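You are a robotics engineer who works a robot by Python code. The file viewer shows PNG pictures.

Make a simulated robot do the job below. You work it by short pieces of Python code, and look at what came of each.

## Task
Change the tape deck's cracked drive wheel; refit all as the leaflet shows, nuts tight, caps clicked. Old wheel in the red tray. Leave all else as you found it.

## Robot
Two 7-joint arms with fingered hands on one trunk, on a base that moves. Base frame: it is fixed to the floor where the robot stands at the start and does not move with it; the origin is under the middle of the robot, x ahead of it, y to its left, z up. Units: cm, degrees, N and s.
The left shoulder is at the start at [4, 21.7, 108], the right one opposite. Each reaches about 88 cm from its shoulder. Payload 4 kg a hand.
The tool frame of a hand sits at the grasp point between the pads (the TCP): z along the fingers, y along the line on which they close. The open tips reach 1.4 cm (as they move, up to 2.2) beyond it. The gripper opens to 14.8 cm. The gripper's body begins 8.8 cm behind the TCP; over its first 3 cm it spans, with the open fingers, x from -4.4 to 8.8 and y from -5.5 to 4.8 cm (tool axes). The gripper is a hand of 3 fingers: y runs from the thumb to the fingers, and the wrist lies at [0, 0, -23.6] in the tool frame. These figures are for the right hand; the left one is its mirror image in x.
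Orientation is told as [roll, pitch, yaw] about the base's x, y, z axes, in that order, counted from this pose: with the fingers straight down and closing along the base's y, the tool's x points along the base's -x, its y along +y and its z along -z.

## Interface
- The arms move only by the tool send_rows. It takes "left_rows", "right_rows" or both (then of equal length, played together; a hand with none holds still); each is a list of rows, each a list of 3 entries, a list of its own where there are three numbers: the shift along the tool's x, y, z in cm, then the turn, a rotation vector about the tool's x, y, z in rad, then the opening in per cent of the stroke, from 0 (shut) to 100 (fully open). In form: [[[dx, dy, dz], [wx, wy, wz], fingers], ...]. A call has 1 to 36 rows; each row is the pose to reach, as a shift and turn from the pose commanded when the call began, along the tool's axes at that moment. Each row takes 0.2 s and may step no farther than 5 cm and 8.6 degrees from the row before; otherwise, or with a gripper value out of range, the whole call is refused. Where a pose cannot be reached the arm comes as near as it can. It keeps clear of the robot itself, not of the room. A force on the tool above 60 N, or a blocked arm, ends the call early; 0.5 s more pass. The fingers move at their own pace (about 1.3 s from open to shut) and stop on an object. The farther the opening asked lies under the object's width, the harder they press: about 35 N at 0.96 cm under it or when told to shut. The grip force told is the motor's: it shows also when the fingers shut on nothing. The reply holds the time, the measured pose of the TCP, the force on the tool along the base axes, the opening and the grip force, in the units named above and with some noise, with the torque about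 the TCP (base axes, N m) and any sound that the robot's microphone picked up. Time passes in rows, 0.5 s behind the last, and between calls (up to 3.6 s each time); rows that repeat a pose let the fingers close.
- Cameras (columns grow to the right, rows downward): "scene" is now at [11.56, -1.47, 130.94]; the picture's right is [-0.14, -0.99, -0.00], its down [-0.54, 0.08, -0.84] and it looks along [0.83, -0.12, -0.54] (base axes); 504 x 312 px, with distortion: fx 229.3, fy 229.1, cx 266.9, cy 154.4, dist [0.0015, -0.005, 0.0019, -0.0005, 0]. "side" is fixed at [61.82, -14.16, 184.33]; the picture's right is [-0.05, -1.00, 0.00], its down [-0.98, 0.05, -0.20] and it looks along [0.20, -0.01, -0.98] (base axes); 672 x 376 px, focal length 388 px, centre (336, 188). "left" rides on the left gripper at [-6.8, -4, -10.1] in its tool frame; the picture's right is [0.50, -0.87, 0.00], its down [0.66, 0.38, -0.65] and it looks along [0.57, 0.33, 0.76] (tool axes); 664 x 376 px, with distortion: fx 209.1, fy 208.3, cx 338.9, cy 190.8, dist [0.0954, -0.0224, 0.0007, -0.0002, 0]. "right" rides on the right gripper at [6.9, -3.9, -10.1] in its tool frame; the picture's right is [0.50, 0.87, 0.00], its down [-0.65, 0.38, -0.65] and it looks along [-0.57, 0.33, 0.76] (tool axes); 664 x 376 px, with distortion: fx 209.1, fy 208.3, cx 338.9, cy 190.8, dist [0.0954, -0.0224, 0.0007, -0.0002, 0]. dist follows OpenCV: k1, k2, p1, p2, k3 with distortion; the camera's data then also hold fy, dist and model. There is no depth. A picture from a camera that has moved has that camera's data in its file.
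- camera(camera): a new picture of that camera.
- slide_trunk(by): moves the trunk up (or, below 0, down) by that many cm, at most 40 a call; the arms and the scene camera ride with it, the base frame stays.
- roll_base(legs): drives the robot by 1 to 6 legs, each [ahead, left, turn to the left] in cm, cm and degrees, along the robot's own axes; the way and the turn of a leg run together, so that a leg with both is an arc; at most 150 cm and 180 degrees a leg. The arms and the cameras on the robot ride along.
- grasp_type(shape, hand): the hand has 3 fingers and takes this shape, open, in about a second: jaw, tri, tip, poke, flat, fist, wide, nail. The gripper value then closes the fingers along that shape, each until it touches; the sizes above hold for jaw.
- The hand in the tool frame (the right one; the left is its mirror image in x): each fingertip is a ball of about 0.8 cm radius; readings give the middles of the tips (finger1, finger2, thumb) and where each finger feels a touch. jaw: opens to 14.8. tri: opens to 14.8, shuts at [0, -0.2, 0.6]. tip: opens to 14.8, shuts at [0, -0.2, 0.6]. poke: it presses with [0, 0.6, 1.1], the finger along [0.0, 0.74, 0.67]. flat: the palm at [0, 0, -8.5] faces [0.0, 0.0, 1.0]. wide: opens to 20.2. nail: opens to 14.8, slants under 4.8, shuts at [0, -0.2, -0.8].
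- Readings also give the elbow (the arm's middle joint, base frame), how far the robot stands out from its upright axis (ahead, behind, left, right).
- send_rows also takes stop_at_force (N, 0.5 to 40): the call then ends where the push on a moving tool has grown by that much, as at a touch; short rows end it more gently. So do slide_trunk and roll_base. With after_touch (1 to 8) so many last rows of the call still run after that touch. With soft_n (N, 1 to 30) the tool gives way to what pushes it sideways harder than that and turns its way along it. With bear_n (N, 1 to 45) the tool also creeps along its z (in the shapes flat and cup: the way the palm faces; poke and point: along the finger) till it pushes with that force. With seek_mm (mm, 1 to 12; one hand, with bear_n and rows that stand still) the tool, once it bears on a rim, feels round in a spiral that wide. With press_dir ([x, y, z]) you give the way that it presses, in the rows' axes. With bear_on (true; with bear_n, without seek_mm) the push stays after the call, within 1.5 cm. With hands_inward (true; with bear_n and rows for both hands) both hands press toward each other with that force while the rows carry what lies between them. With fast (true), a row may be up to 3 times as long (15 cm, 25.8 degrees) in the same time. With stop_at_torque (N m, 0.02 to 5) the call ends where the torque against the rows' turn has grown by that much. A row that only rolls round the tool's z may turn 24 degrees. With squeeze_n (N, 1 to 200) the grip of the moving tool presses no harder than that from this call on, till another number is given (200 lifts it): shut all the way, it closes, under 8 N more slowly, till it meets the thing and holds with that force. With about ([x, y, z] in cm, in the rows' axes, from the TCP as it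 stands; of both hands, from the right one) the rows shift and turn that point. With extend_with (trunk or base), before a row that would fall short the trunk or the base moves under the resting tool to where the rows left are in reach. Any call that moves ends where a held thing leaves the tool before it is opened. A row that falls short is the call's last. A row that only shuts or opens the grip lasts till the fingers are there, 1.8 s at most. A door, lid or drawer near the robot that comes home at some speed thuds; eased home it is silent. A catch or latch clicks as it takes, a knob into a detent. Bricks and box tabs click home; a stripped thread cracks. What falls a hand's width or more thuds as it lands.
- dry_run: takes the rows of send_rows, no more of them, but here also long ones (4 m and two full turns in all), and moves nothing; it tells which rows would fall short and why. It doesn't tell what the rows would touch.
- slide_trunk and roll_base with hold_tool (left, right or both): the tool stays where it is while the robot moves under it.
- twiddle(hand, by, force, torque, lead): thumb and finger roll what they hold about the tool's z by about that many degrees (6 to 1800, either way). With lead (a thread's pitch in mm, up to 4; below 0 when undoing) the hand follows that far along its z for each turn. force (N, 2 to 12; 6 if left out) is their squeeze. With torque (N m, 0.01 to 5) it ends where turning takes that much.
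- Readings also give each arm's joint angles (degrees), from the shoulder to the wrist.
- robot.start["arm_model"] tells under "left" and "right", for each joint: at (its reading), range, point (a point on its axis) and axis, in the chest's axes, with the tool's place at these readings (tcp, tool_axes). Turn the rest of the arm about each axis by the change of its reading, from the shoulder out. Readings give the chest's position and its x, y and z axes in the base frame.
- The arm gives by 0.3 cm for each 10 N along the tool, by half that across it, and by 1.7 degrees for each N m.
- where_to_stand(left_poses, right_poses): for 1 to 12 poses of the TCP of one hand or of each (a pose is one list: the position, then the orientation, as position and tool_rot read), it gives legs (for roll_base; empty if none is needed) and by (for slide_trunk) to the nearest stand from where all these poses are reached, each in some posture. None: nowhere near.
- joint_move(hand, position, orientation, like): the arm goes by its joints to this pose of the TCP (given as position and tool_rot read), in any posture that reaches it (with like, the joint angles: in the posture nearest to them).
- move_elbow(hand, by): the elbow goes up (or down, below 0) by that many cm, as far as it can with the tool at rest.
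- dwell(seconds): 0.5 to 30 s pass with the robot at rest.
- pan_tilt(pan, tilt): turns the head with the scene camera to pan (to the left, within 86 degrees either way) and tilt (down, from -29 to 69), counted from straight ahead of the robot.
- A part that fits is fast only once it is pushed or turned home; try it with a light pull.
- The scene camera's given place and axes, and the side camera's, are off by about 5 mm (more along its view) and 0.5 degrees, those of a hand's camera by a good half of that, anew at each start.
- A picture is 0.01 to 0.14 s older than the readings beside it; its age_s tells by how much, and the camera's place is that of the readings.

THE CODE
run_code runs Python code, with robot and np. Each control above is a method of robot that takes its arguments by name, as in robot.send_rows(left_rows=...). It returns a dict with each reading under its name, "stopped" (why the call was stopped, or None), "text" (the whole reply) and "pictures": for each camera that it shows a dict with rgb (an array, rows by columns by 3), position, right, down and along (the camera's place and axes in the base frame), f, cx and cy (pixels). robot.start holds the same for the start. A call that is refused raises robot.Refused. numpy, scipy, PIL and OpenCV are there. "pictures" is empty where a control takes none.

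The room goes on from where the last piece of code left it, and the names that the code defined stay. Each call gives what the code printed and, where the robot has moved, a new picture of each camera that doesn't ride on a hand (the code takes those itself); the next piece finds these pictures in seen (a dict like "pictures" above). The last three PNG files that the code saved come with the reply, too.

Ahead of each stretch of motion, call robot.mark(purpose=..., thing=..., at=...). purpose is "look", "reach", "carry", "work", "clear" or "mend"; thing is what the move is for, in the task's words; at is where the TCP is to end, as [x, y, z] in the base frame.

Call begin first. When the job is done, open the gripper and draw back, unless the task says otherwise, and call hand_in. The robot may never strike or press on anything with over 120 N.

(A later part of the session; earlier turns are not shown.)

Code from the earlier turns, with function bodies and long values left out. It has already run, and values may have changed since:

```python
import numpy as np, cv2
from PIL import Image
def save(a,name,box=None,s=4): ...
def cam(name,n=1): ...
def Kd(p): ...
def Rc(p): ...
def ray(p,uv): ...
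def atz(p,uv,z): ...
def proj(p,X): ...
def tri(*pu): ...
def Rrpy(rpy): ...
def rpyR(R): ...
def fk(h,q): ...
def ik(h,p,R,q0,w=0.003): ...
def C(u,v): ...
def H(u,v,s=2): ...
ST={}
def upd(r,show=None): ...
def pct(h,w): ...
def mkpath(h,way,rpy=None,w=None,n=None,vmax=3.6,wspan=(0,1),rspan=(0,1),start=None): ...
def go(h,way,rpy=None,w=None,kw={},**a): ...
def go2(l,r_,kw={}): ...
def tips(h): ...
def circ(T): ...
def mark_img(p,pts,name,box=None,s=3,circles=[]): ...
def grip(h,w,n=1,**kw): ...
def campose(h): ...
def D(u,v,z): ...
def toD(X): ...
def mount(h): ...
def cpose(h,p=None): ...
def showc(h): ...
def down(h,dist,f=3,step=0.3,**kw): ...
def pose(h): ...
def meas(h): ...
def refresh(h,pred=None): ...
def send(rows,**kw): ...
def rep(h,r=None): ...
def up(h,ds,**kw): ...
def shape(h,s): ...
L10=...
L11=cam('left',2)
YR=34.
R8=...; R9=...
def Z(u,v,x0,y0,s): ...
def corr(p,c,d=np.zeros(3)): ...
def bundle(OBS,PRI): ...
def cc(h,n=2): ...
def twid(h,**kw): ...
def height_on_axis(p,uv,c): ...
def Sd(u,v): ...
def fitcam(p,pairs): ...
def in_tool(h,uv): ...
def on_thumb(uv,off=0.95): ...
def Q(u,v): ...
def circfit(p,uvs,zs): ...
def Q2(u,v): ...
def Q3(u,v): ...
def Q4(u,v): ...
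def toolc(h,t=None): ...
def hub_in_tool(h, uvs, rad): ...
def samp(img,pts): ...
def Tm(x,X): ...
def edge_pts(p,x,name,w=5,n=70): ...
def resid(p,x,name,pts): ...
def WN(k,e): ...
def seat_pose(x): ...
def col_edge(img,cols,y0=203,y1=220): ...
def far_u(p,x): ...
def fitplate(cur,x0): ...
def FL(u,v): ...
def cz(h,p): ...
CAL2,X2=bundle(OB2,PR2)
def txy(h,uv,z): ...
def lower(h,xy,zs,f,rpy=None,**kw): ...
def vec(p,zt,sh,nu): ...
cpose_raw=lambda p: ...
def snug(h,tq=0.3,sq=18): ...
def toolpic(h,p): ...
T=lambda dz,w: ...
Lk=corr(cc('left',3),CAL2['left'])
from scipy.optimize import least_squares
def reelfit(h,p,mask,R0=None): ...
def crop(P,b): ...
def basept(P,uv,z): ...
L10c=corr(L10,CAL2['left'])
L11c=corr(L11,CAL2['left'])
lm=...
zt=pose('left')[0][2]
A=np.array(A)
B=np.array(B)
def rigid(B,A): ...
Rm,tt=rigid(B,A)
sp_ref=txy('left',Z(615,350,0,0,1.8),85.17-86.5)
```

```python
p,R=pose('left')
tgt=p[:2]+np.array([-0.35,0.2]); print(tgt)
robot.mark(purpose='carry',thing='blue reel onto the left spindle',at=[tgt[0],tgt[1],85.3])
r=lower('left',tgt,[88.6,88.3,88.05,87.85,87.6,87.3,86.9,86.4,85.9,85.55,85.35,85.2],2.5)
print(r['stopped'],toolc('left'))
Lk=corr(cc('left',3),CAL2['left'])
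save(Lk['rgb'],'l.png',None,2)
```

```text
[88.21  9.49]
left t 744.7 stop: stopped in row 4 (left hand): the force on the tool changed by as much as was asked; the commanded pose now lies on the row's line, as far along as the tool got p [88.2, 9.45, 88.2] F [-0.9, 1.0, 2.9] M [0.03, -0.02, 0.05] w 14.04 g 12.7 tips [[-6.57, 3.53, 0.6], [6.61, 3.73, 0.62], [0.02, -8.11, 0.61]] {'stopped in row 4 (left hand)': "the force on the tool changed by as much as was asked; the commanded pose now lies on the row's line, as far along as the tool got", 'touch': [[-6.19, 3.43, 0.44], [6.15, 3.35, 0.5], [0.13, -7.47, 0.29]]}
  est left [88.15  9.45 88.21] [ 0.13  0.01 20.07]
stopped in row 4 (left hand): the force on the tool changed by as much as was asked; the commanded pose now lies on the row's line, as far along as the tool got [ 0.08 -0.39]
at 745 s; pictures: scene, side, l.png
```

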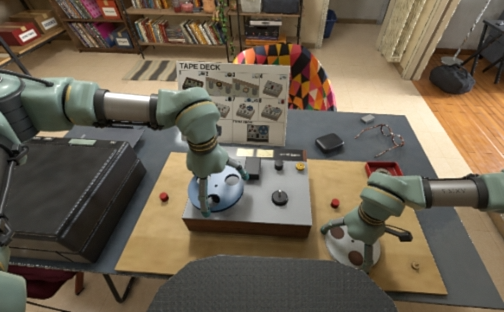

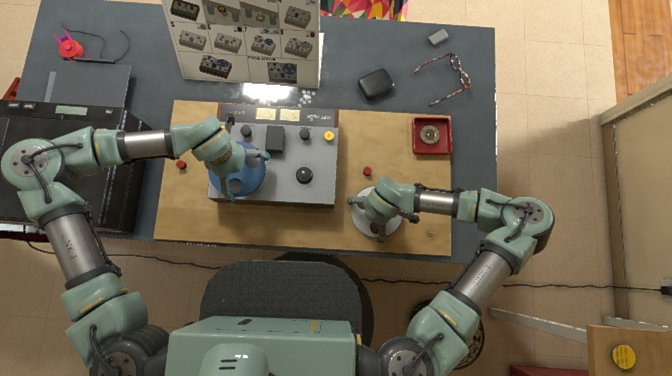

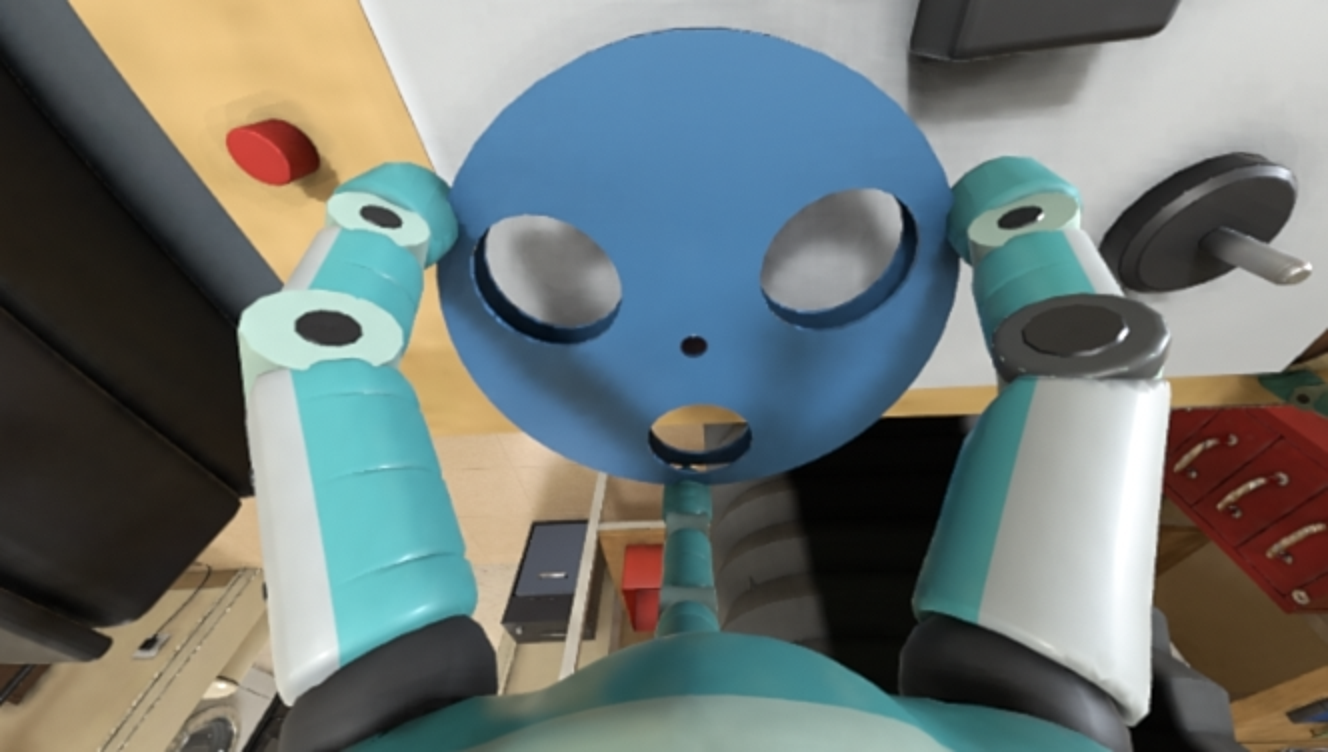

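```python
save(np.hstack([crop(Lk,(440,0,540,50)),crop(L10,(455,10,555,60))]),'a.png',None,7)
save(np.hstack([crop(Lk,(540,0,640,50)),crop(L10,(564,10,664,60))]),'b.png',None,7)
save(np.hstack([crop(Lk,(100,50,170,110)),crop(L10,(70,60,140,120))]),'c.png',None,9)
print(txy('left',H(694,345),0.43))
```

```text
[ 0.01 -0.29]
at 745 s; pictures: a.png, b.png, c.png
```

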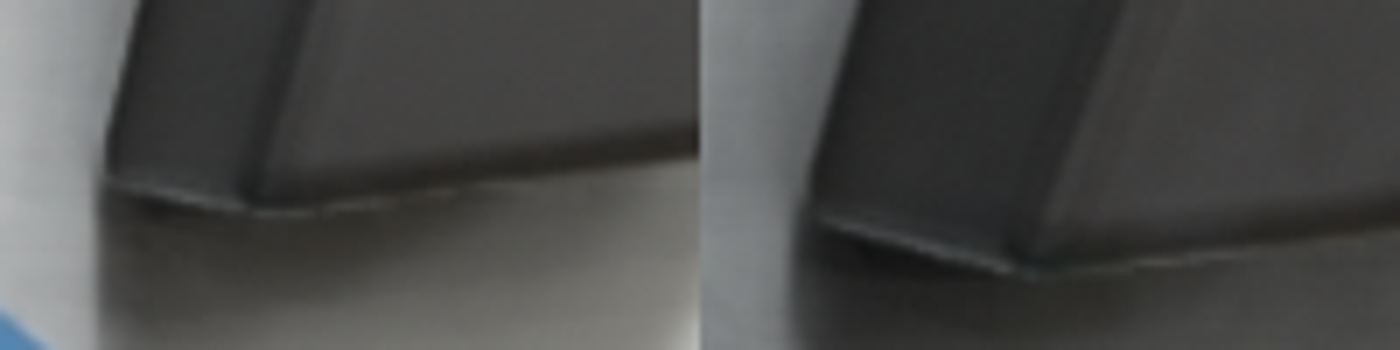

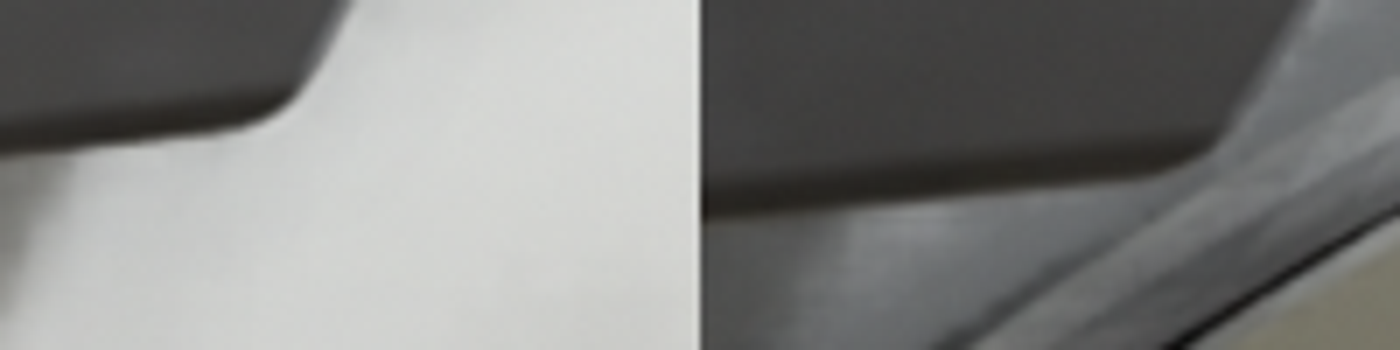

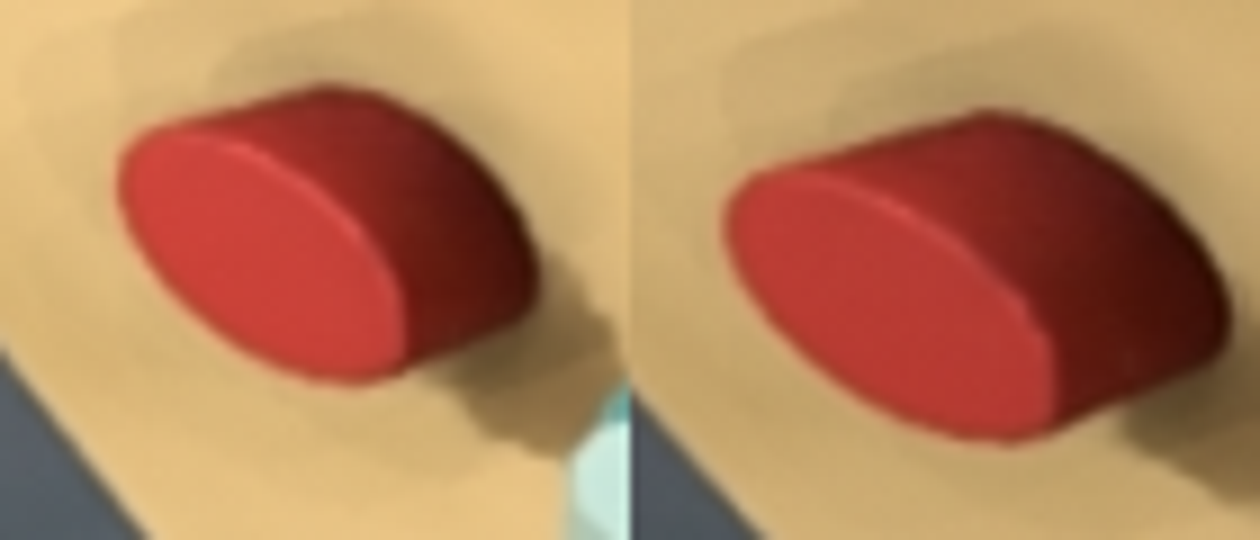

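```python
now=[Z(105,177,440,0,7),Z(255,208,440,0,7),Z(283,110,540,0,7),Z(263,255,100,50,9)]
ref=[Z(112,208,455,10,7),Z(325,268,455,10,7),Z(505,158,564,10,7),Z(260,305,70,60,9)]
zs=[83.05,85.15,85.2,76.4]
for zt in(88.1,88.2,88.3):
    A=np.array([txy('left',u,zt-z) for u,z in zip(now,zs)]);B=np.array([txy('left',u,85.17-z) for u,z in zip(ref,zs)])
    Rm,tt=rigid(B,A); print(zt,np.degrees(np.arctan2(Rm[1,0],Rm[0,0])),tt,np.abs(B@Rm.T+tt-A).max(),(A-B).round(2).tolist())
# reel shift now vs ref from its windows and hole
save(np.hstack([crop(Lk,(310,150,390,245)),crop(L10,(310,155,390,250))]),'a.png',None,8)
a=Lk['rgb'].astype(int)
def rim(P):
    a=P['rgb'].astype(float); m=(a[...,2]-a[...,0]); pts=[]
    from scipy.ndimage import map_coordinates
    c=np.array([345,130.])
    for ang in np.radians(np.r_[-140:-39:5, 25:76:5,105:156:5]):
        d=np.array([np.cos(ang),np.sin(ang)]); rr=np.arange(85,150,0.25); v=map_coordinates(m,[c[1]+rr*d[1],c[0]+rr*d[0]],order=1)
        idx=np.where(v>22)[0]
        if len(idx)==0: continue
        # outermost end of the first long run
        runs=np.split(idx,np.where(np.diff(idx)>1)[0]+1); runs=[q for q in runs if len(q)>6]
        if not runs: continue
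        pts.append(c+rr[runs[-1][-1]]*d)
    return np.array(pts)
for nm,P in(('now',Lk),('L10',L10),('L11',L11)):
    c=rim(P)
    def res(q): return np.linalg.norm(np.array([txy('left',u,q[2]) for u in c])-q[:2],axis=1)-7.25
    f=least_squares(res,[0,0,0.2],loss='cauchy',f_scale=0.05); print(nm,f.x,np.median(np.abs(f.fun)),len(c))
```

```text
88.1 0.17714685230897362 [-0.16 -0.42] 0.2353267779367556 [[-0.11, -0.41], [-0.14, -0.39], [-0.21, -0.25], [-0.12, -0.69]]
88.2 0.19113959594716307 [-0.13 -0.43] 0.1326410836255203 [[-0.08, -0.44], [-0.11, -0.42], [-0.16, -0.32], [-0.14, -0.6]]
88.3 0.20498141141149323 [-0.11 -0.45] 0.05708188875289899 [[-0.05, -0.47], [-0.08, -0.46], [-0.12, -0.39], [-0.16, -0.52]]
now [-0.02 -0.33  0.31] 0.020474838671971085 43
L10 [-0.1   0.06 -0.28] 0.02403902377555145 43
L11 [-0.09  0.03 -0.31] 0.02016803711395987 43
at 745 s; pictures: a.png
```

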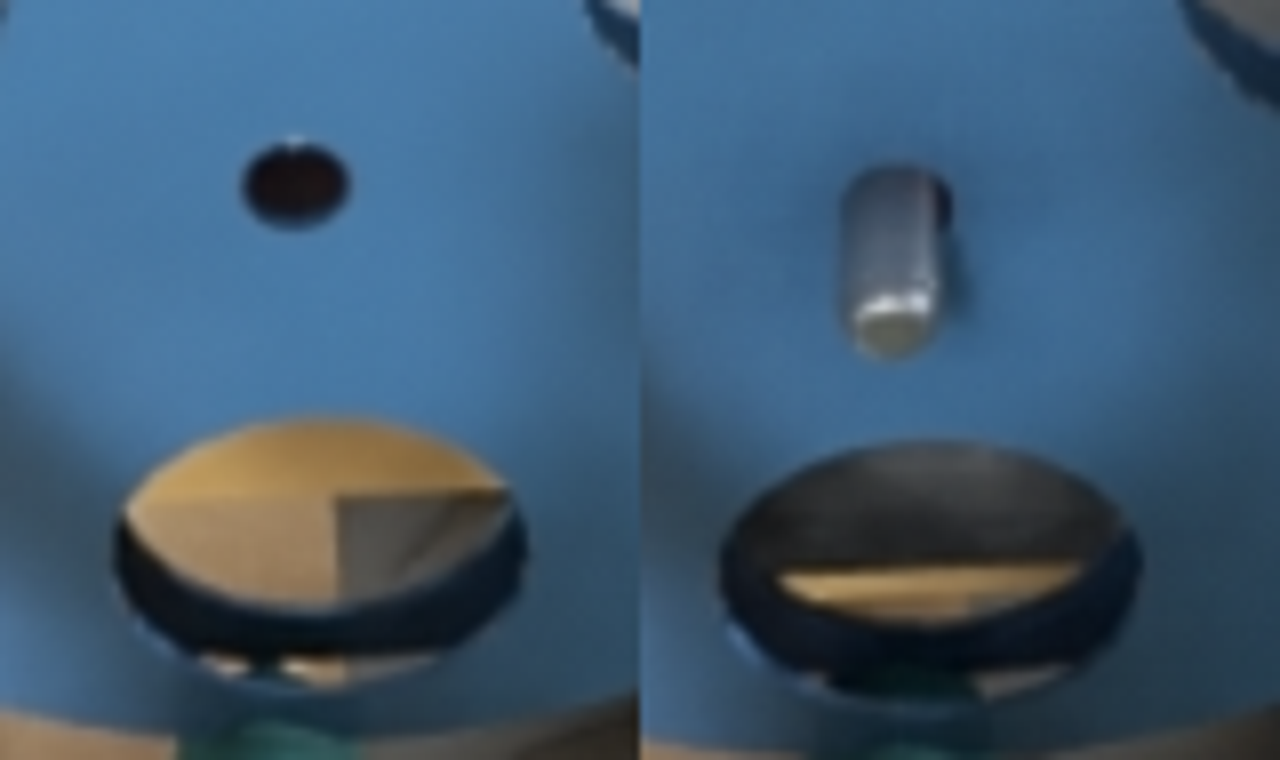

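```python
p,R=pose('left')
tgt=p[:2]+np.array([0.19,0.04]); print(tgt)
robot.mark(purpose='carry',thing='blue reel onto the left spindle',at=[tgt[0],tgt[1],85.6])
r=lower('left',tgt,[88.35,88.3,88.1,87.9,87.6,87.2,86.7,86.2,85.85,85.65,85.5,85.4],3)
print(r['stopped'],toolc('left'))
Lk=corr(cc('left',3),CAL2['left'])
save(Lk['rgb'],'l.png',None,2)
```

```text
[88.34  9.49]
left t 746.3 stop: stopped in row 5 (left hand): the force on the tool changed by as much as was asked; the commanded pose now lies on the row's line, as far along as the tool got p [88.42, 9.44, 88.11] F [2.4, 0.6, 0.2] M [-0.01, -0.07, -0.02] w 14.04 g 13.0 tips [[-6.57, 3.53, 0.6], [6.61, 3.69, 0.71], [0.01, -8.0, 0.44]] {'stopped in row 5 (left hand)': "the force on the tool changed by as much as was asked; the commanded pose now lies on the row's line, as far along as the tool got", 'touch': [[-6.19, 3.39, 0.52], [6.22, 3.32, 0.51], [0.1, -7.51, 0.24]]}
  est left [88.33  9.42 88.11] [ 0.08 -0.05 20.02]
stopped in row 5 (left hand): the force on the tool changed by as much as was asked; the commanded pose now lies on the row's line, as far along as the tool got [ 0.07 -0.32]
at 746 s; pictures: scene, side, l.png
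```

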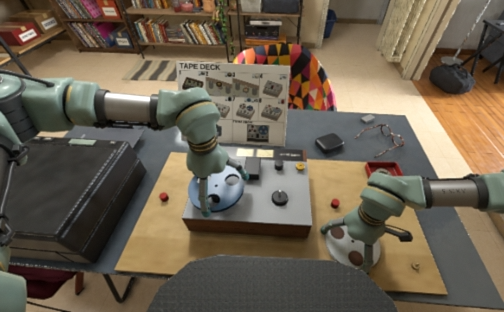

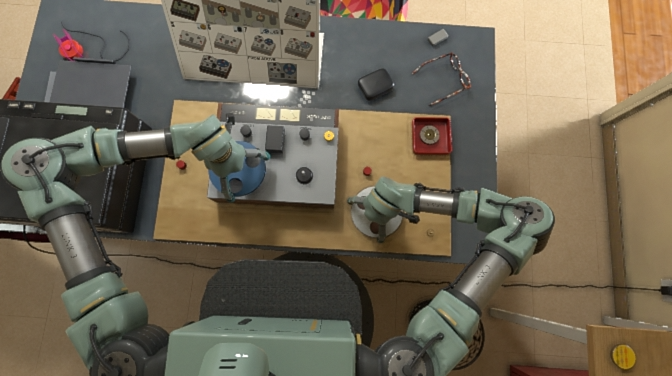

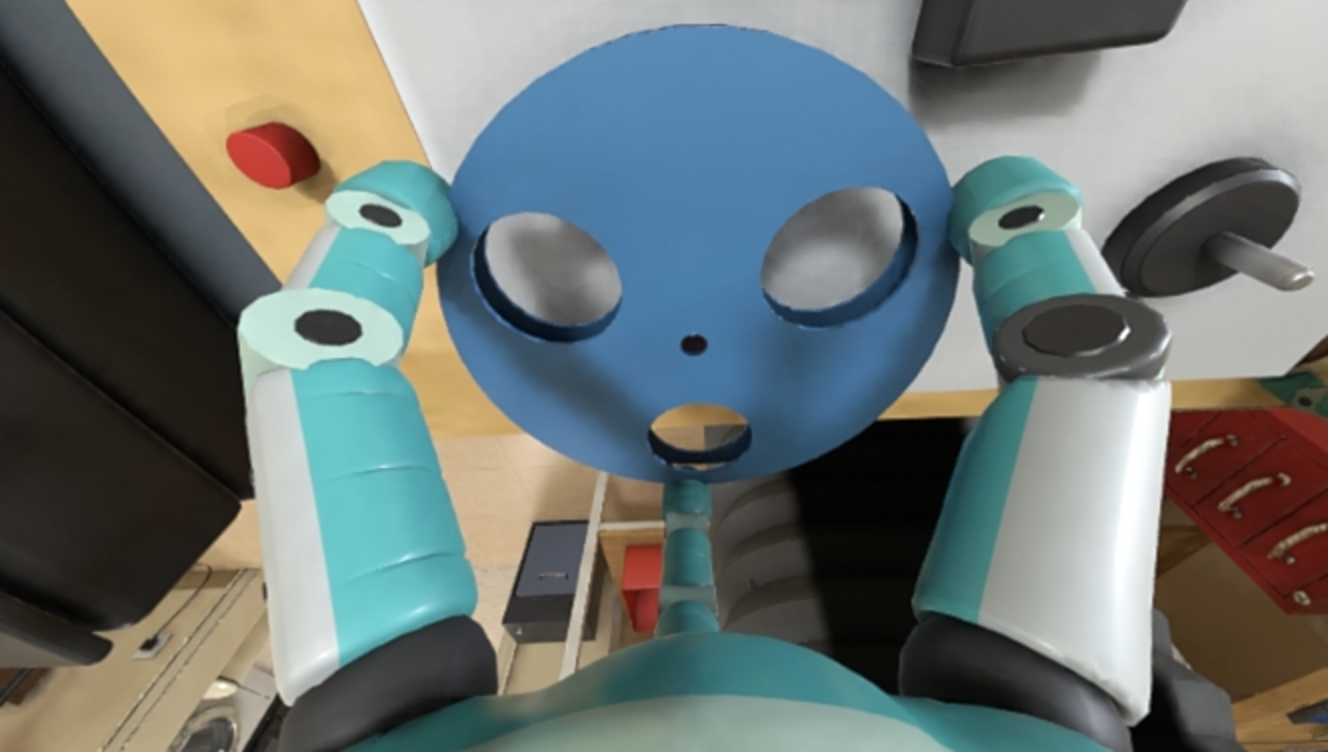

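```python
p,R=pose('left')
tgt=p[:2]+np.array([0.1,0.02]); print(tgt)
robot.mark(purpose='carry',thing='blue reel down the left spindle',at=[tgt[0],tgt[1],85.5])
r=lower('left',tgt,[88.0,87.8,87.5,87.1,86.6,86.1,85.8,85.6,85.45,85.3],5)
print(r['stopped'],toolc('left'))
Lk=corr(cc('left',3),CAL2['left'])
save(Lk['rgb'],'l.png',None,2)
save(np.hstack([crop(Lk,(310,150,390,245)),crop(L10,(310,155,390,250))]),'a.png',None,8)
```

```text
[88.43  9.44]
left t 748.9 stop: stopped in row 10 (left hand): the force on the tool changed by as much as was asked; the commanded pose now lies on the row's line, as far along as the tool got p [88.34, 9.37, 85.67] F [0.2, 1.3, 1.8] M [0.0, 0.0, 0.01] w 14.04 g 13.0 tips [[-6.57, 3.53, 0.6], [6.61, 3.69, 0.71], [0.01, -8.0, 0.44]] {'stopped in row 10 (left hand)': "the force on the tool changed by as much as was asked; the commanded pose now lies on the row's line, as far along as the tool got", 'touch': [[-6.27, 3.4, 0.51], [6.21, 3.3, 0.52], [0.05, -7.5, 0.31]]}
  est left [88.33  9.44 85.68] [ 0.07 -0.03 19.98]
stopped in row 10 (left hand): the force on the tool changed by as much as was asked; the commanded pose now lies on the row's line, as far along as the tool got [ 0.07 -0.32]
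at 749 s; pictures: scene, side, l.png, a.png
```

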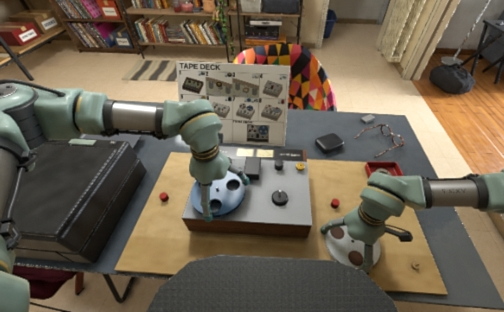

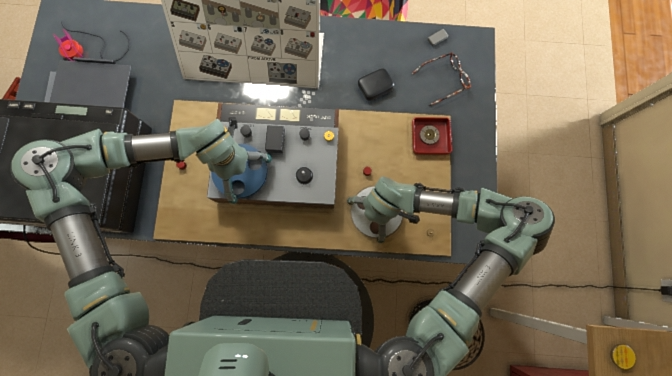

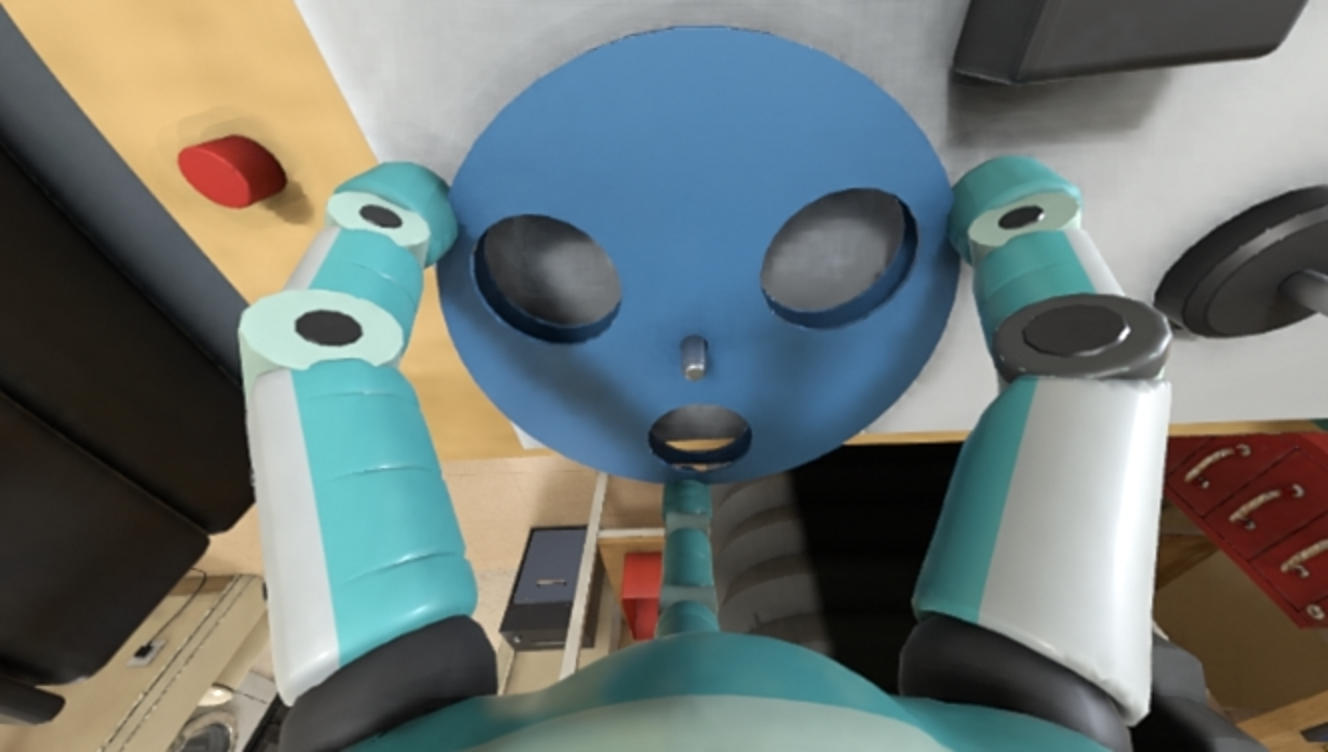

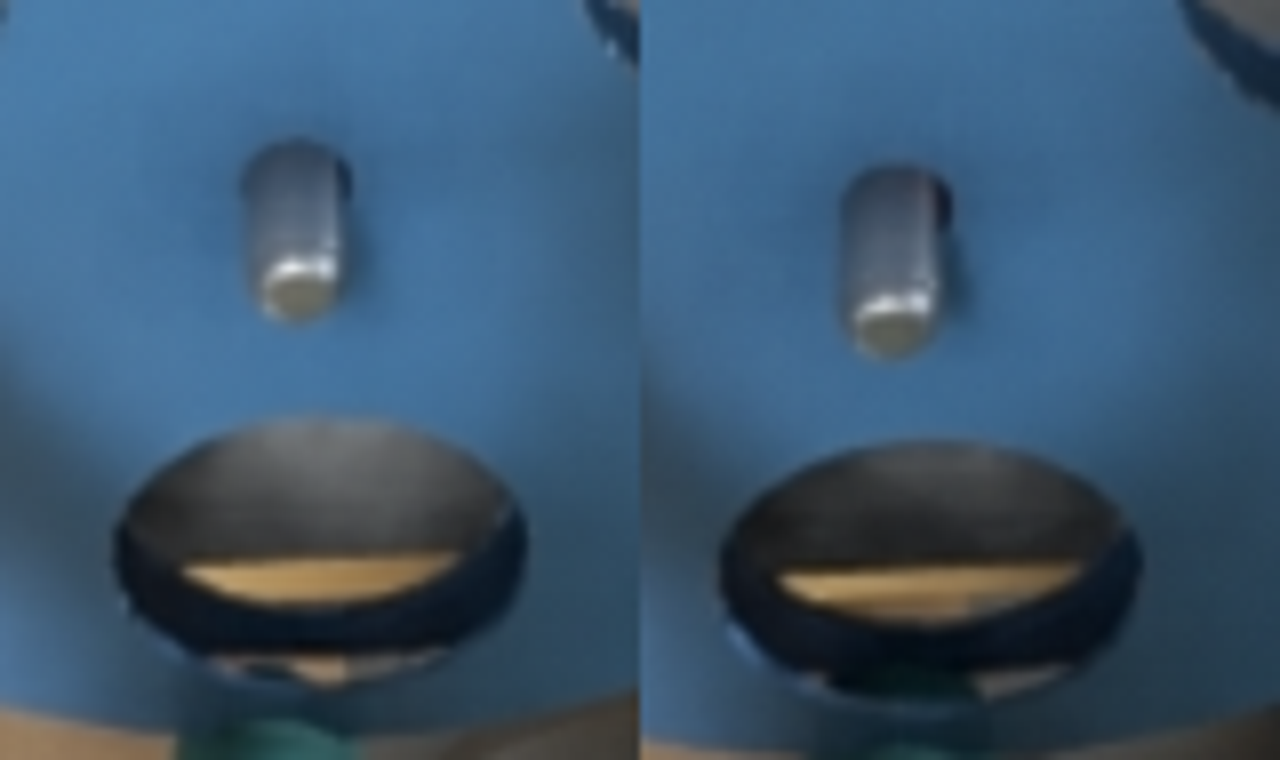

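```python
robot.mark(purpose='clear',thing='blue reel',at=[92.5,25,93])
r=grip('left',16.0)
robot.mark(purpose='carry',thing='white reel to the right spindle',at=[86.8,-7.5,89.0])
pl=pose('left')[0]; pr=pose('right')[0]
r=go2(dict(way=[[pl[0],pl[1],88],[88.8,11,92],[91,20,93.5],[92.8,26,93]],rpy=[0,0,24],w=14,wspan=(0.4,1)),
      dict(way=[[pr[0],pr[1],79],[77.4,-27,86],[80,-22,90.3],[85.6,-10.5,90.1],[86.8,-7.55,89.0]],rpy=[0,0,YR],vmax=3.0))
print(r['stopped'],toolc('right'))
Rk=corr(cc('right',3),CAL2['right'])
save(Rk['rgb'],'r.png',None,2); save(R8['rgb'],'r0.png',None,2); save(R9['rgb'],'r1.png',None,2)
```

```text
left t 750.9 stop: None p [88.36, 9.42, 85.64] F [-0.2, 0.2, 0.6] M [-0.01, -0.01, 0.0] w 15.93 g 0.1 tips [[-7.57, 4.33, 0.3], [7.69, 4.39, 0.3], [-0.03, -8.82, 0.2]] {'mean force': [0.09, 0.24, 0.4]}
  est left [88.29  9.46 85.65] [ 0.08  0.04 20.01]
left t 755.6 stop: None p [92.96, 26.06, 93.04] F [0.3, 0.7, 0.1] M [0.02, 0.01, 0.03] w 13.97 g 0.2 tips [[-6.8, 3.93, 0.58], [6.81, 3.88, 0.61], [-0.02, -7.78, 0.59]] 
right t 755.6 stop: None p [86.94, -7.59, 89.06] F [0.2, 0.1, -2.0] M [0.0, 0.01, 0.02] w 14.1 g 13.1 tips [[6.64, 3.62, 0.71], [-6.59, 3.87, 0.83], [0.06, -8.06, 0.58]] {'touch': [[6.09, 3.36, 0.48], [-6.25, 3.35, 0.44], [-0.09, -7.49, 0.18]]}
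  est left [92.85 26.05 93.06] [ 0.    0.05 23.99]
  est right [86.88 -7.59 89.05] [ 0.06  0.05 34.21]
None [-0.05 -0.3 ]
at 756 s; pictures: scene, side, r.png, r0.png, r1.png
```

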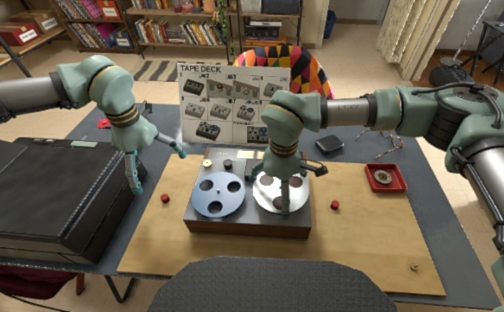

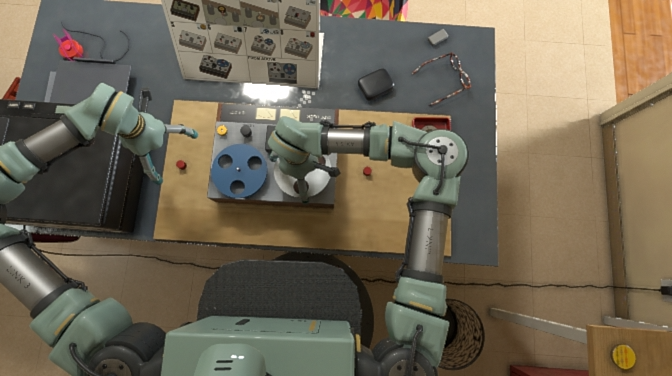

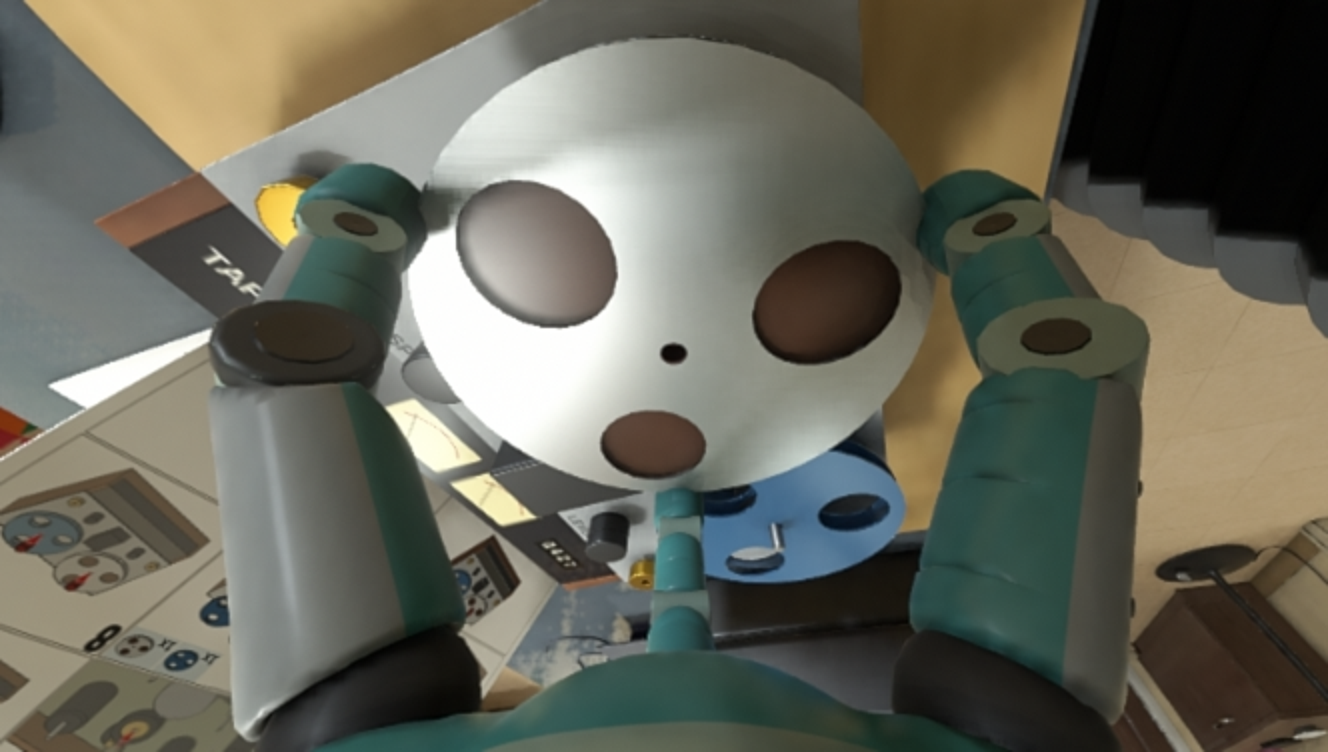

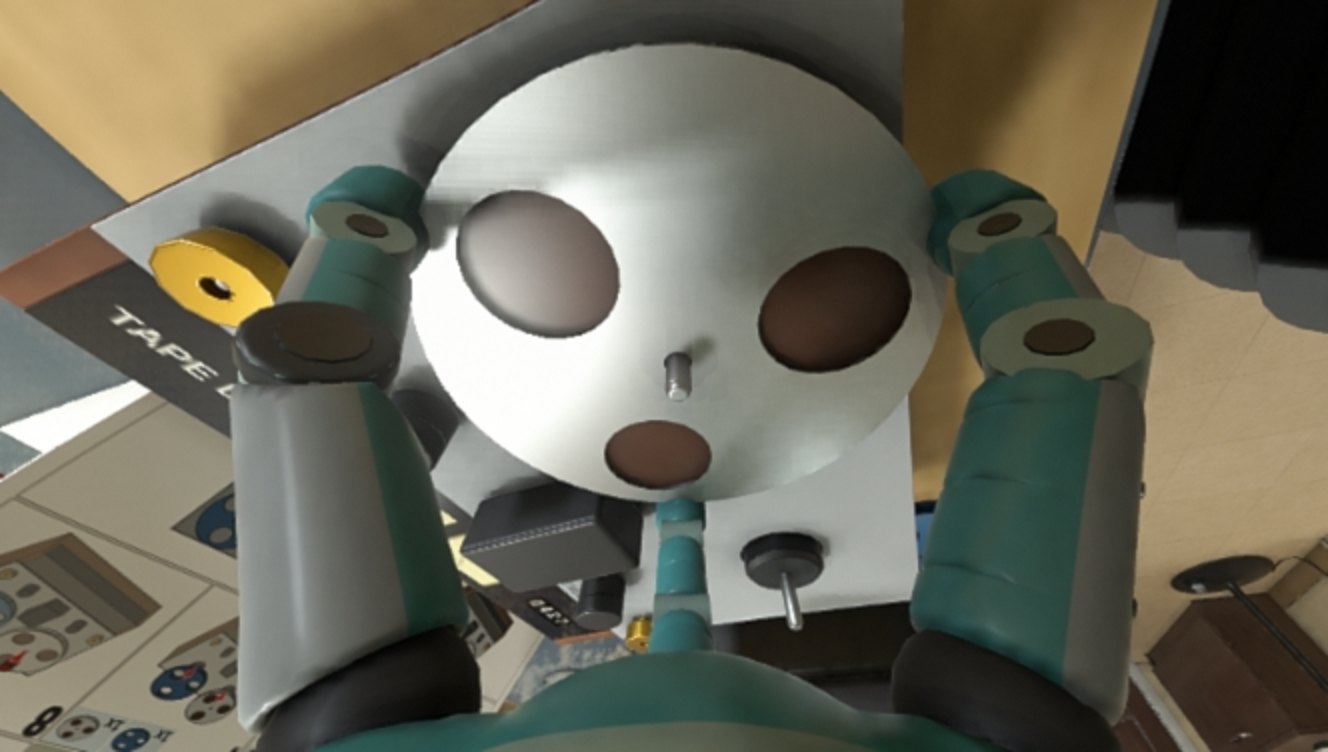

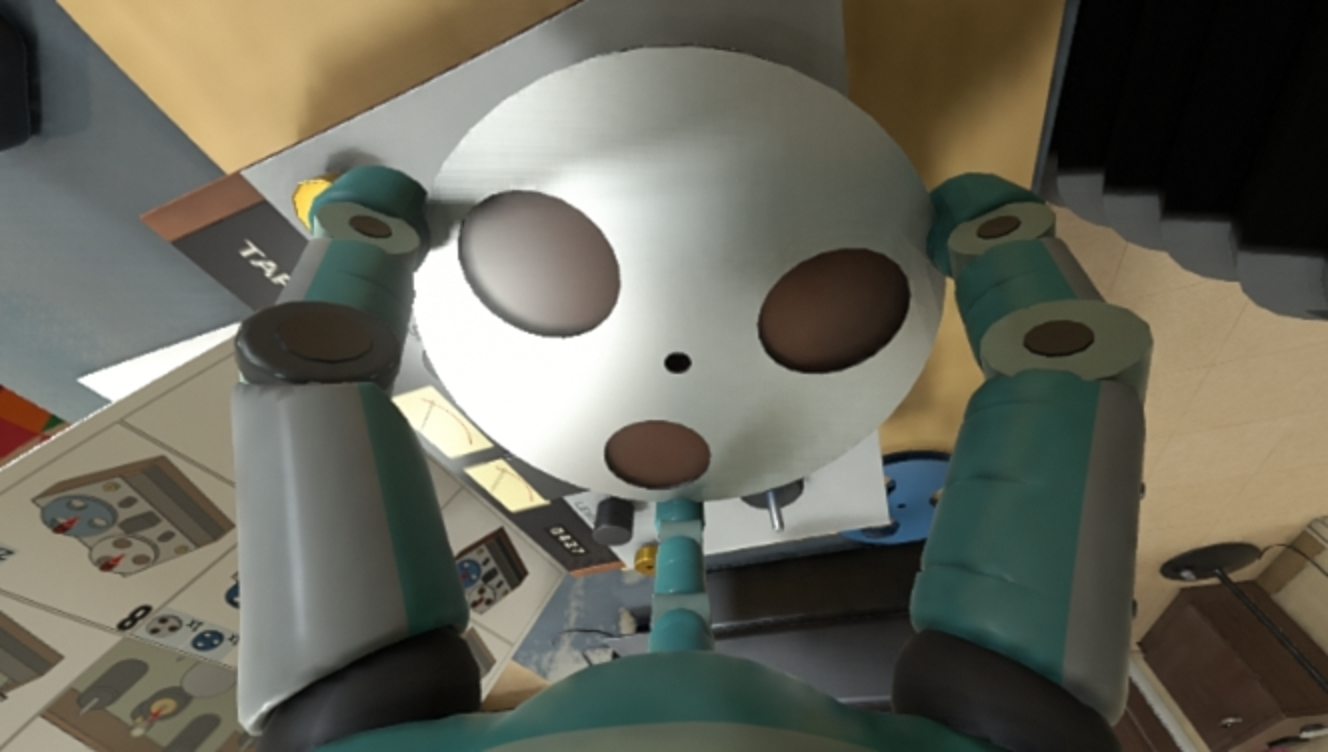

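```python
def topdown(h,P,ztool,rng=(-20,14,-18,26),res=0.04):
    q=toolpic(h,P)
    xs=np.arange(rng[0],rng[1],res); ys=np.arange(rng[2],rng[3],res)
    X,Y=np.meshgrid(xs,ys); W=np.stack([X,Y,np.full_like(X,ztool)],-1)-np.array(q['position'])
    xc=W@np.array(q['right']); yc=W@np.array(q['down']); zc=W@np.array(q['along'])
    x=xc/zc; y=yc/zc; d=np.array(q['dist']); r2=x*x+y*y
    k=1+d[0]*r2+d[1]*r2**2
    xd=x*k+2*d[2]*x*y+d[3]*(r2+2*x*x); yd=y*k+d[2]*(r2+2*y*y)+2*d[3]*x*y
    u=q['f']*xd+q['cx']; v=q['fy']*yd+q['cy']
    u[(zc<0.5)|(r2>3.2)]=-10
    return cv2.remap(P['rgb'],u.astype(np.float32),v.astype(np.float32),cv2.INTER_CUBIC)
print(proj(toolpic('right',Rk),[3,2,5]),Rk['dist'])
zt=pose('right')[0][2]
A=topdown('right',Rk,zt-83.0); B=topdown('right',R8,85.25-83.0); C=topdown('right',R9,90.25-83.0)
print(R9['position'],R8['position'],Rk['position'])
Image.fromarray(np.hstack([A,B])).resize((1360,880)).save('a.png')
def rimw(P):
    from scipy.ndimage import map_coordinates,gaussian_filter1d
    g=P['rgb'].astype(float).mean(2); return g
save(np.hstack([crop(Rk,(300,150,380,250)),crop(R9,(300,150,380,250))]),'b.png',None,8)
```

```text
[383.63 122.44] [ 0.1  -0.02  0.   -0.    0.  ]
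[ 83.68 -14.84 100.67] [ 83.36 -14.8   95.49] [ 83.58 -14.82  99.  ]
at 756 s; pictures: a.png, b.png
```

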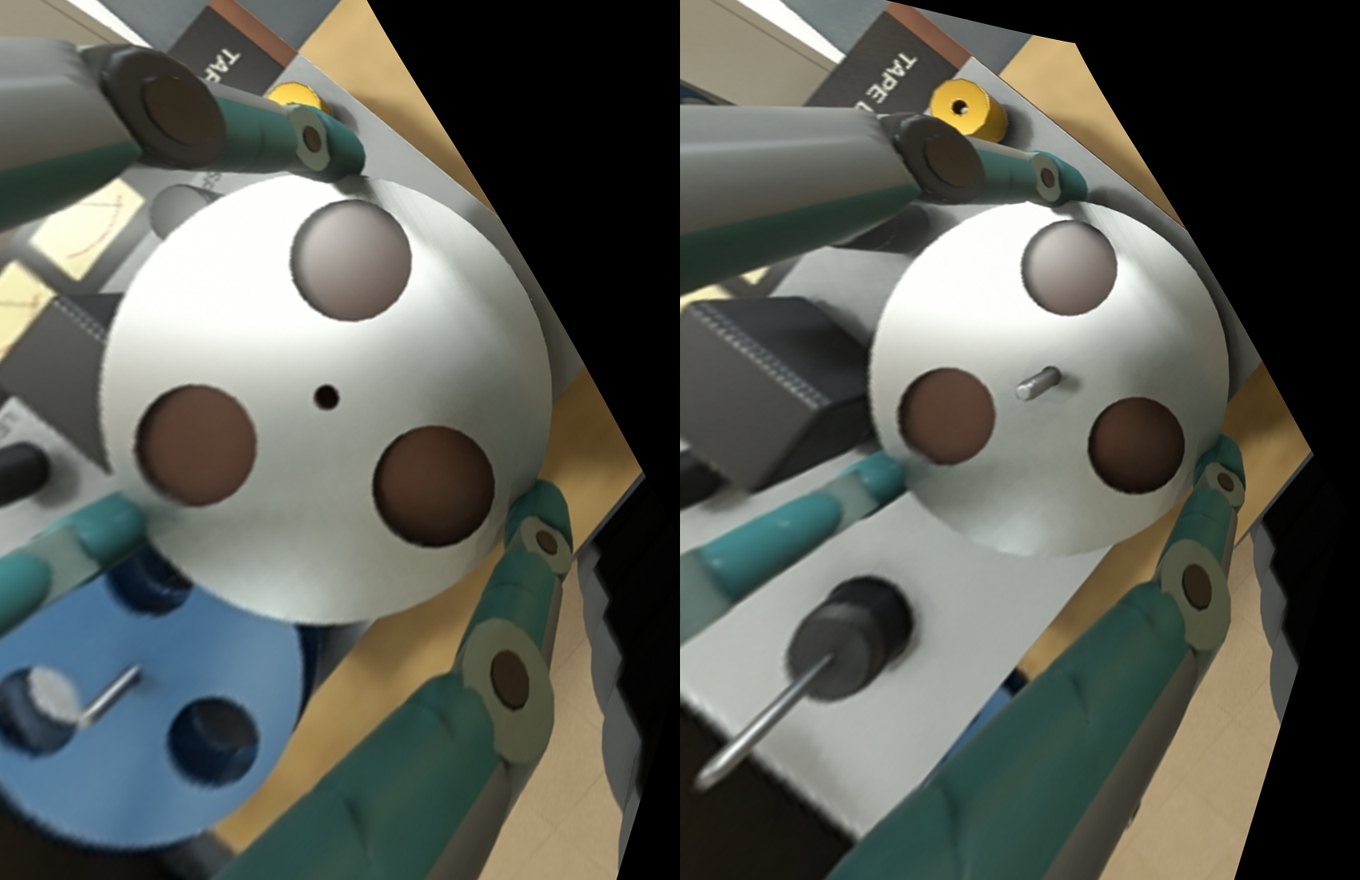

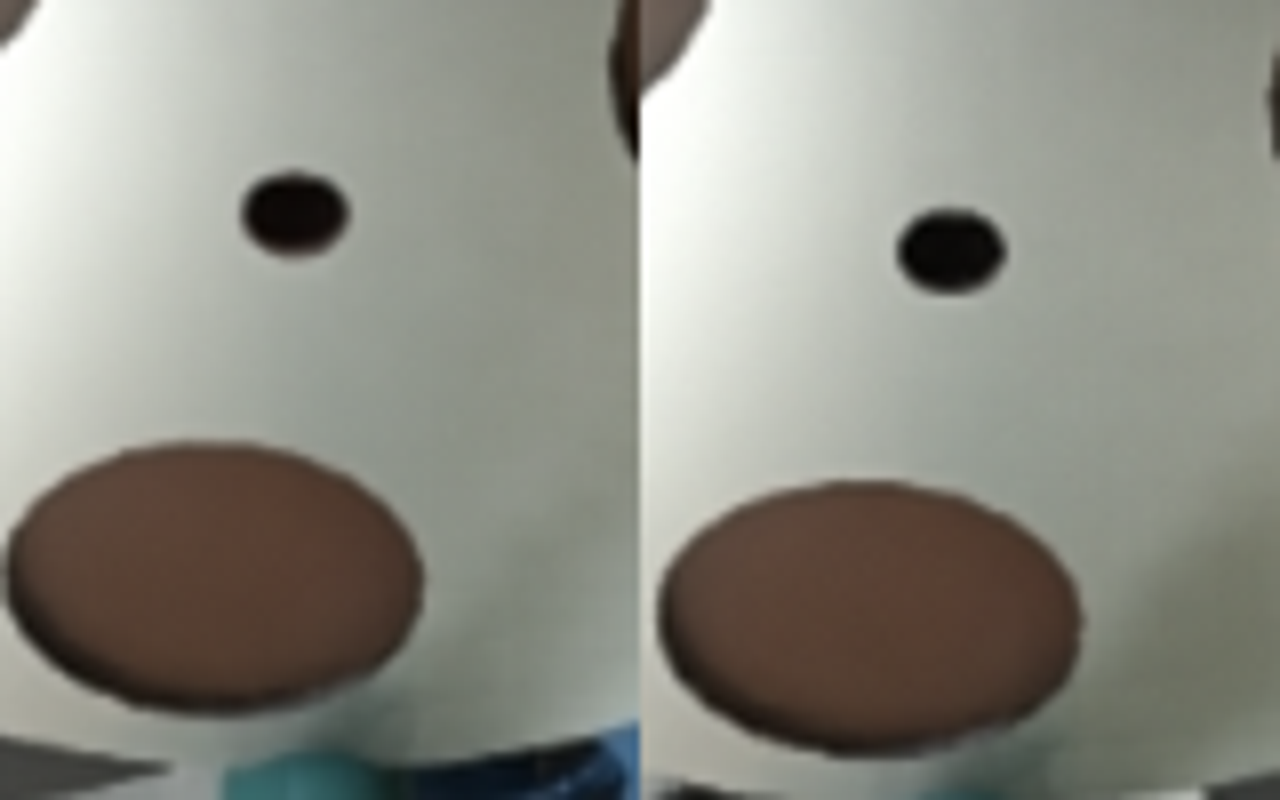

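```python
from scipy.ndimage import map_coordinates,gaussian_filter1d
def edge_pts(P,a,b,n=14,hw=4):
    a=np.array(a,float);b=np.array(b,float); d=(b-a)/np.linalg.norm(b-a); nr=np.array([-d[1],d[0]])
    img=P['rgb'].astype(float); ch=img[...,0]-img[...,2]
    out=[]
    for t in np.linspace(0,1,n):
        c=a+(b-a)*t; s=np.arange(-hw,hw+.01,0.1)
        v=np.mean([map_coordinates(ch,[c[1]+s*nr[1]+k*d[1],c[0]+s*nr[0]+k*d[0]],order=1) for k in(-1,0,1)],0)
        g=np.abs(np.gradient(gaussian_filter1d(v,6))); out.append(c+s[np.argmax(g)]*nr)
    return np.array(out)
def tl(P,a,b,zt,z=83.0): return np.array([txy('right',u,zt-z) for u in edge_pts(P,H(*a),H(*b))])
def line(X):
    c=X.mean(0); d=np.linalg.svd(X-c)[2][0]; return c,d
def corner(l1,l2):
    t=np.linalg.solve(np.c_[l1[1],-l2[1]],l2[0]-l1[0]); return l1[0]+t[0]*l1[1]
out={}
for nm,P,z,e1,e2 in(('now',Rk,zt,((230,158),(520,12)),((858,5),(864,100))),('R8',R8,85.25,((150,198),(510,14)),((903,5),(903,125))),('R9',R9,90.25,((265,160),(560,12)),((842,5),(848,90)))):
    l1=line(tl(P,*e1,z)); l2=line(tl(P,*e2,z))
    a1=np.degrees(np.arctan(l1[1][1]/l1[1][0])); 
    n1=np.array([-l1[1][1],l1[1][0]]); n1*=np.sign(n1[0]); n2=np.array([n1[1],-n1[0]]); n2*=np.sign(n2[0])
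    print(nm,'angle',a1,np.degrees(np.arctan(l2[1][1]/l2[1][0])),'d1',l1[0]@n1,'d2',l2[0]@n2,n1,n2)
    out[nm]=(n1,n2,l1[0]@n1,l2[0]@n2)
hole_ref=txy('right',Z(951-640,251,300,150,8),-0.2); hole_now=txy('right',Z(295,214,300,150,8),0.135)
n1,n2,d1,d2=out['R8']; a=d1-hole_ref@n1; b=d2-hole_ref@n2; print('hole ref',hole_ref,a,b)
n1,n2,d1,d2=out['now']; sp=np.linalg.solve(np.array([n1,n2]),[d1-a,d2-b]); print('spindle now',sp,'hole now',hole_now,'need',sp-hole_now)
Image.fromarray(np.hstack([A[0:200,200:450],B[0:200,200:450]])).resize((1500,600),Image.BICUBIC).save('a.png')
```

```text
now angle 39.523491255159236 -50.708356336656514 d1 8.672442672690899 d2 7.288269547969985 [ 0.64 -0.77] [0.77 0.64]
R8 angle 39.15704247177455 -50.86998529924544 d1 8.414865544901248 d2 7.073312259119678 [ 0.63 -0.78] [0.78 0.63]
R9 angle 39.12310517213177 -50.78070399446587 d1 8.398073066696492 d2 7.214108720237215 [ 0.63 -0.78] [0.78 0.63]
hole ref [ 0.21 -0.18] 8.141701386440477 7.029054618133216
spindle now [ 0.54 -0.24] hole now [ 0.22 -0.33] need [0.31 0.09]
at 756 s; pictures: a.png
```

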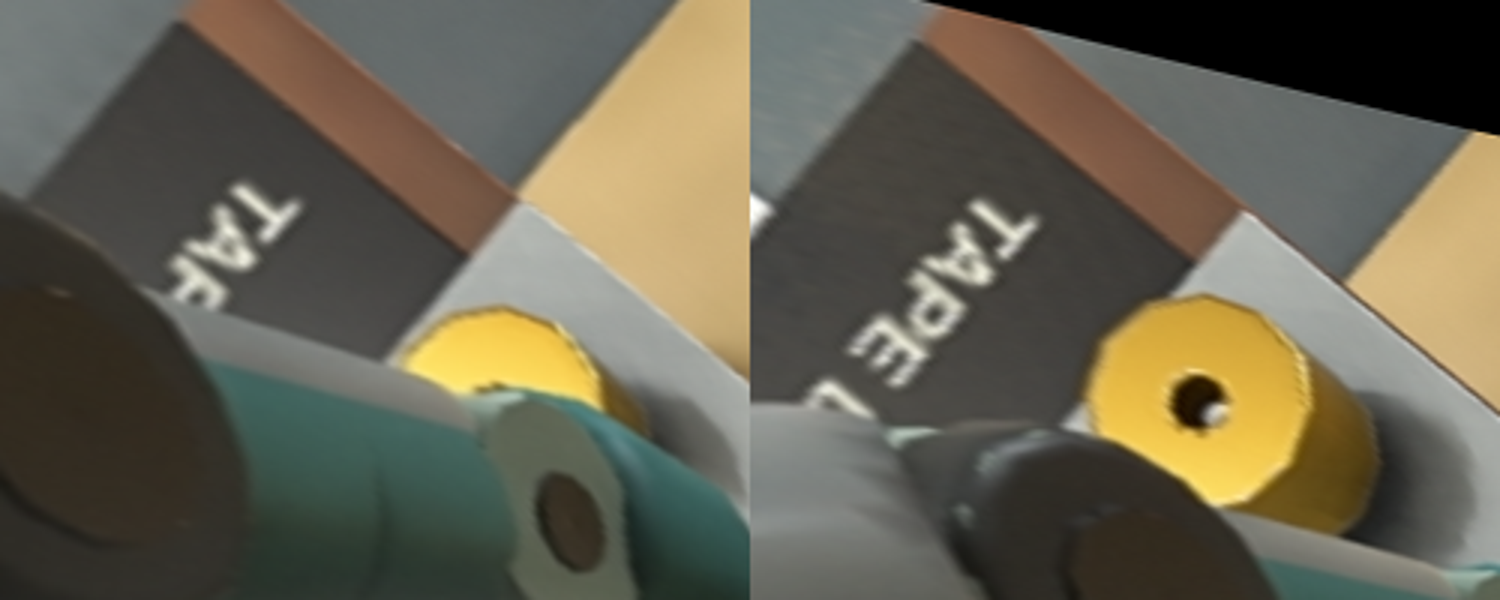

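```python
p,R=pose('right')
tgt=p[:2]+np.array([-0.16,-0.05]); print(tgt)
robot.mark(purpose='carry',thing='white reel onto the right spindle',at=[tgt[0],tgt[1],85.5])
r=lower('right',tgt,[88.7,88.4,88.15,87.95,87.75,87.5,87.1,86.6,86.1,85.75,85.55,85.4,85.25],3.5)
print(r['stopped'],toolc('right'))
Rk=corr(cc('right',3),CAL2['right'])
save(Rk['rgb'],'r.png',None,2)
```

```text
[86.72 -7.64]
right t 758.8 stop: stopped in row 13 (right hand): the force on the tool changed by as much as was asked; the commanded pose now lies on the row's line, as far along as the tool got p [86.78, -7.73, 85.75] F [-1.2, 0.4, -1.5] M [-0.01, -0.02, 0.03] w 14.05 g 13.0 tips [[6.46, 3.71, 0.7], [-6.73, 3.77, 0.64], [0.06, -8.06, 0.58]] {'stopped in row 13 (right hand)': "the force on the tool changed by as much as was asked; the commanded pose now lies on the row's line, as far along as the tool got", 'touch': [[6.1, 3.44, 0.51], [-6.2, 3.51, 0.41], [-0.08, -7.38, 0.27]]}
  est right [86.82 -7.73 85.66] [ 0.06  0.02 34.24]
stopped in row 13 (right hand): the force on the tool changed by as much as was asked; the commanded pose now lies on the row's line, as far along as the tool got [-0.15 -0.32]
at 759 s; pictures: scene, side, r.png
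```

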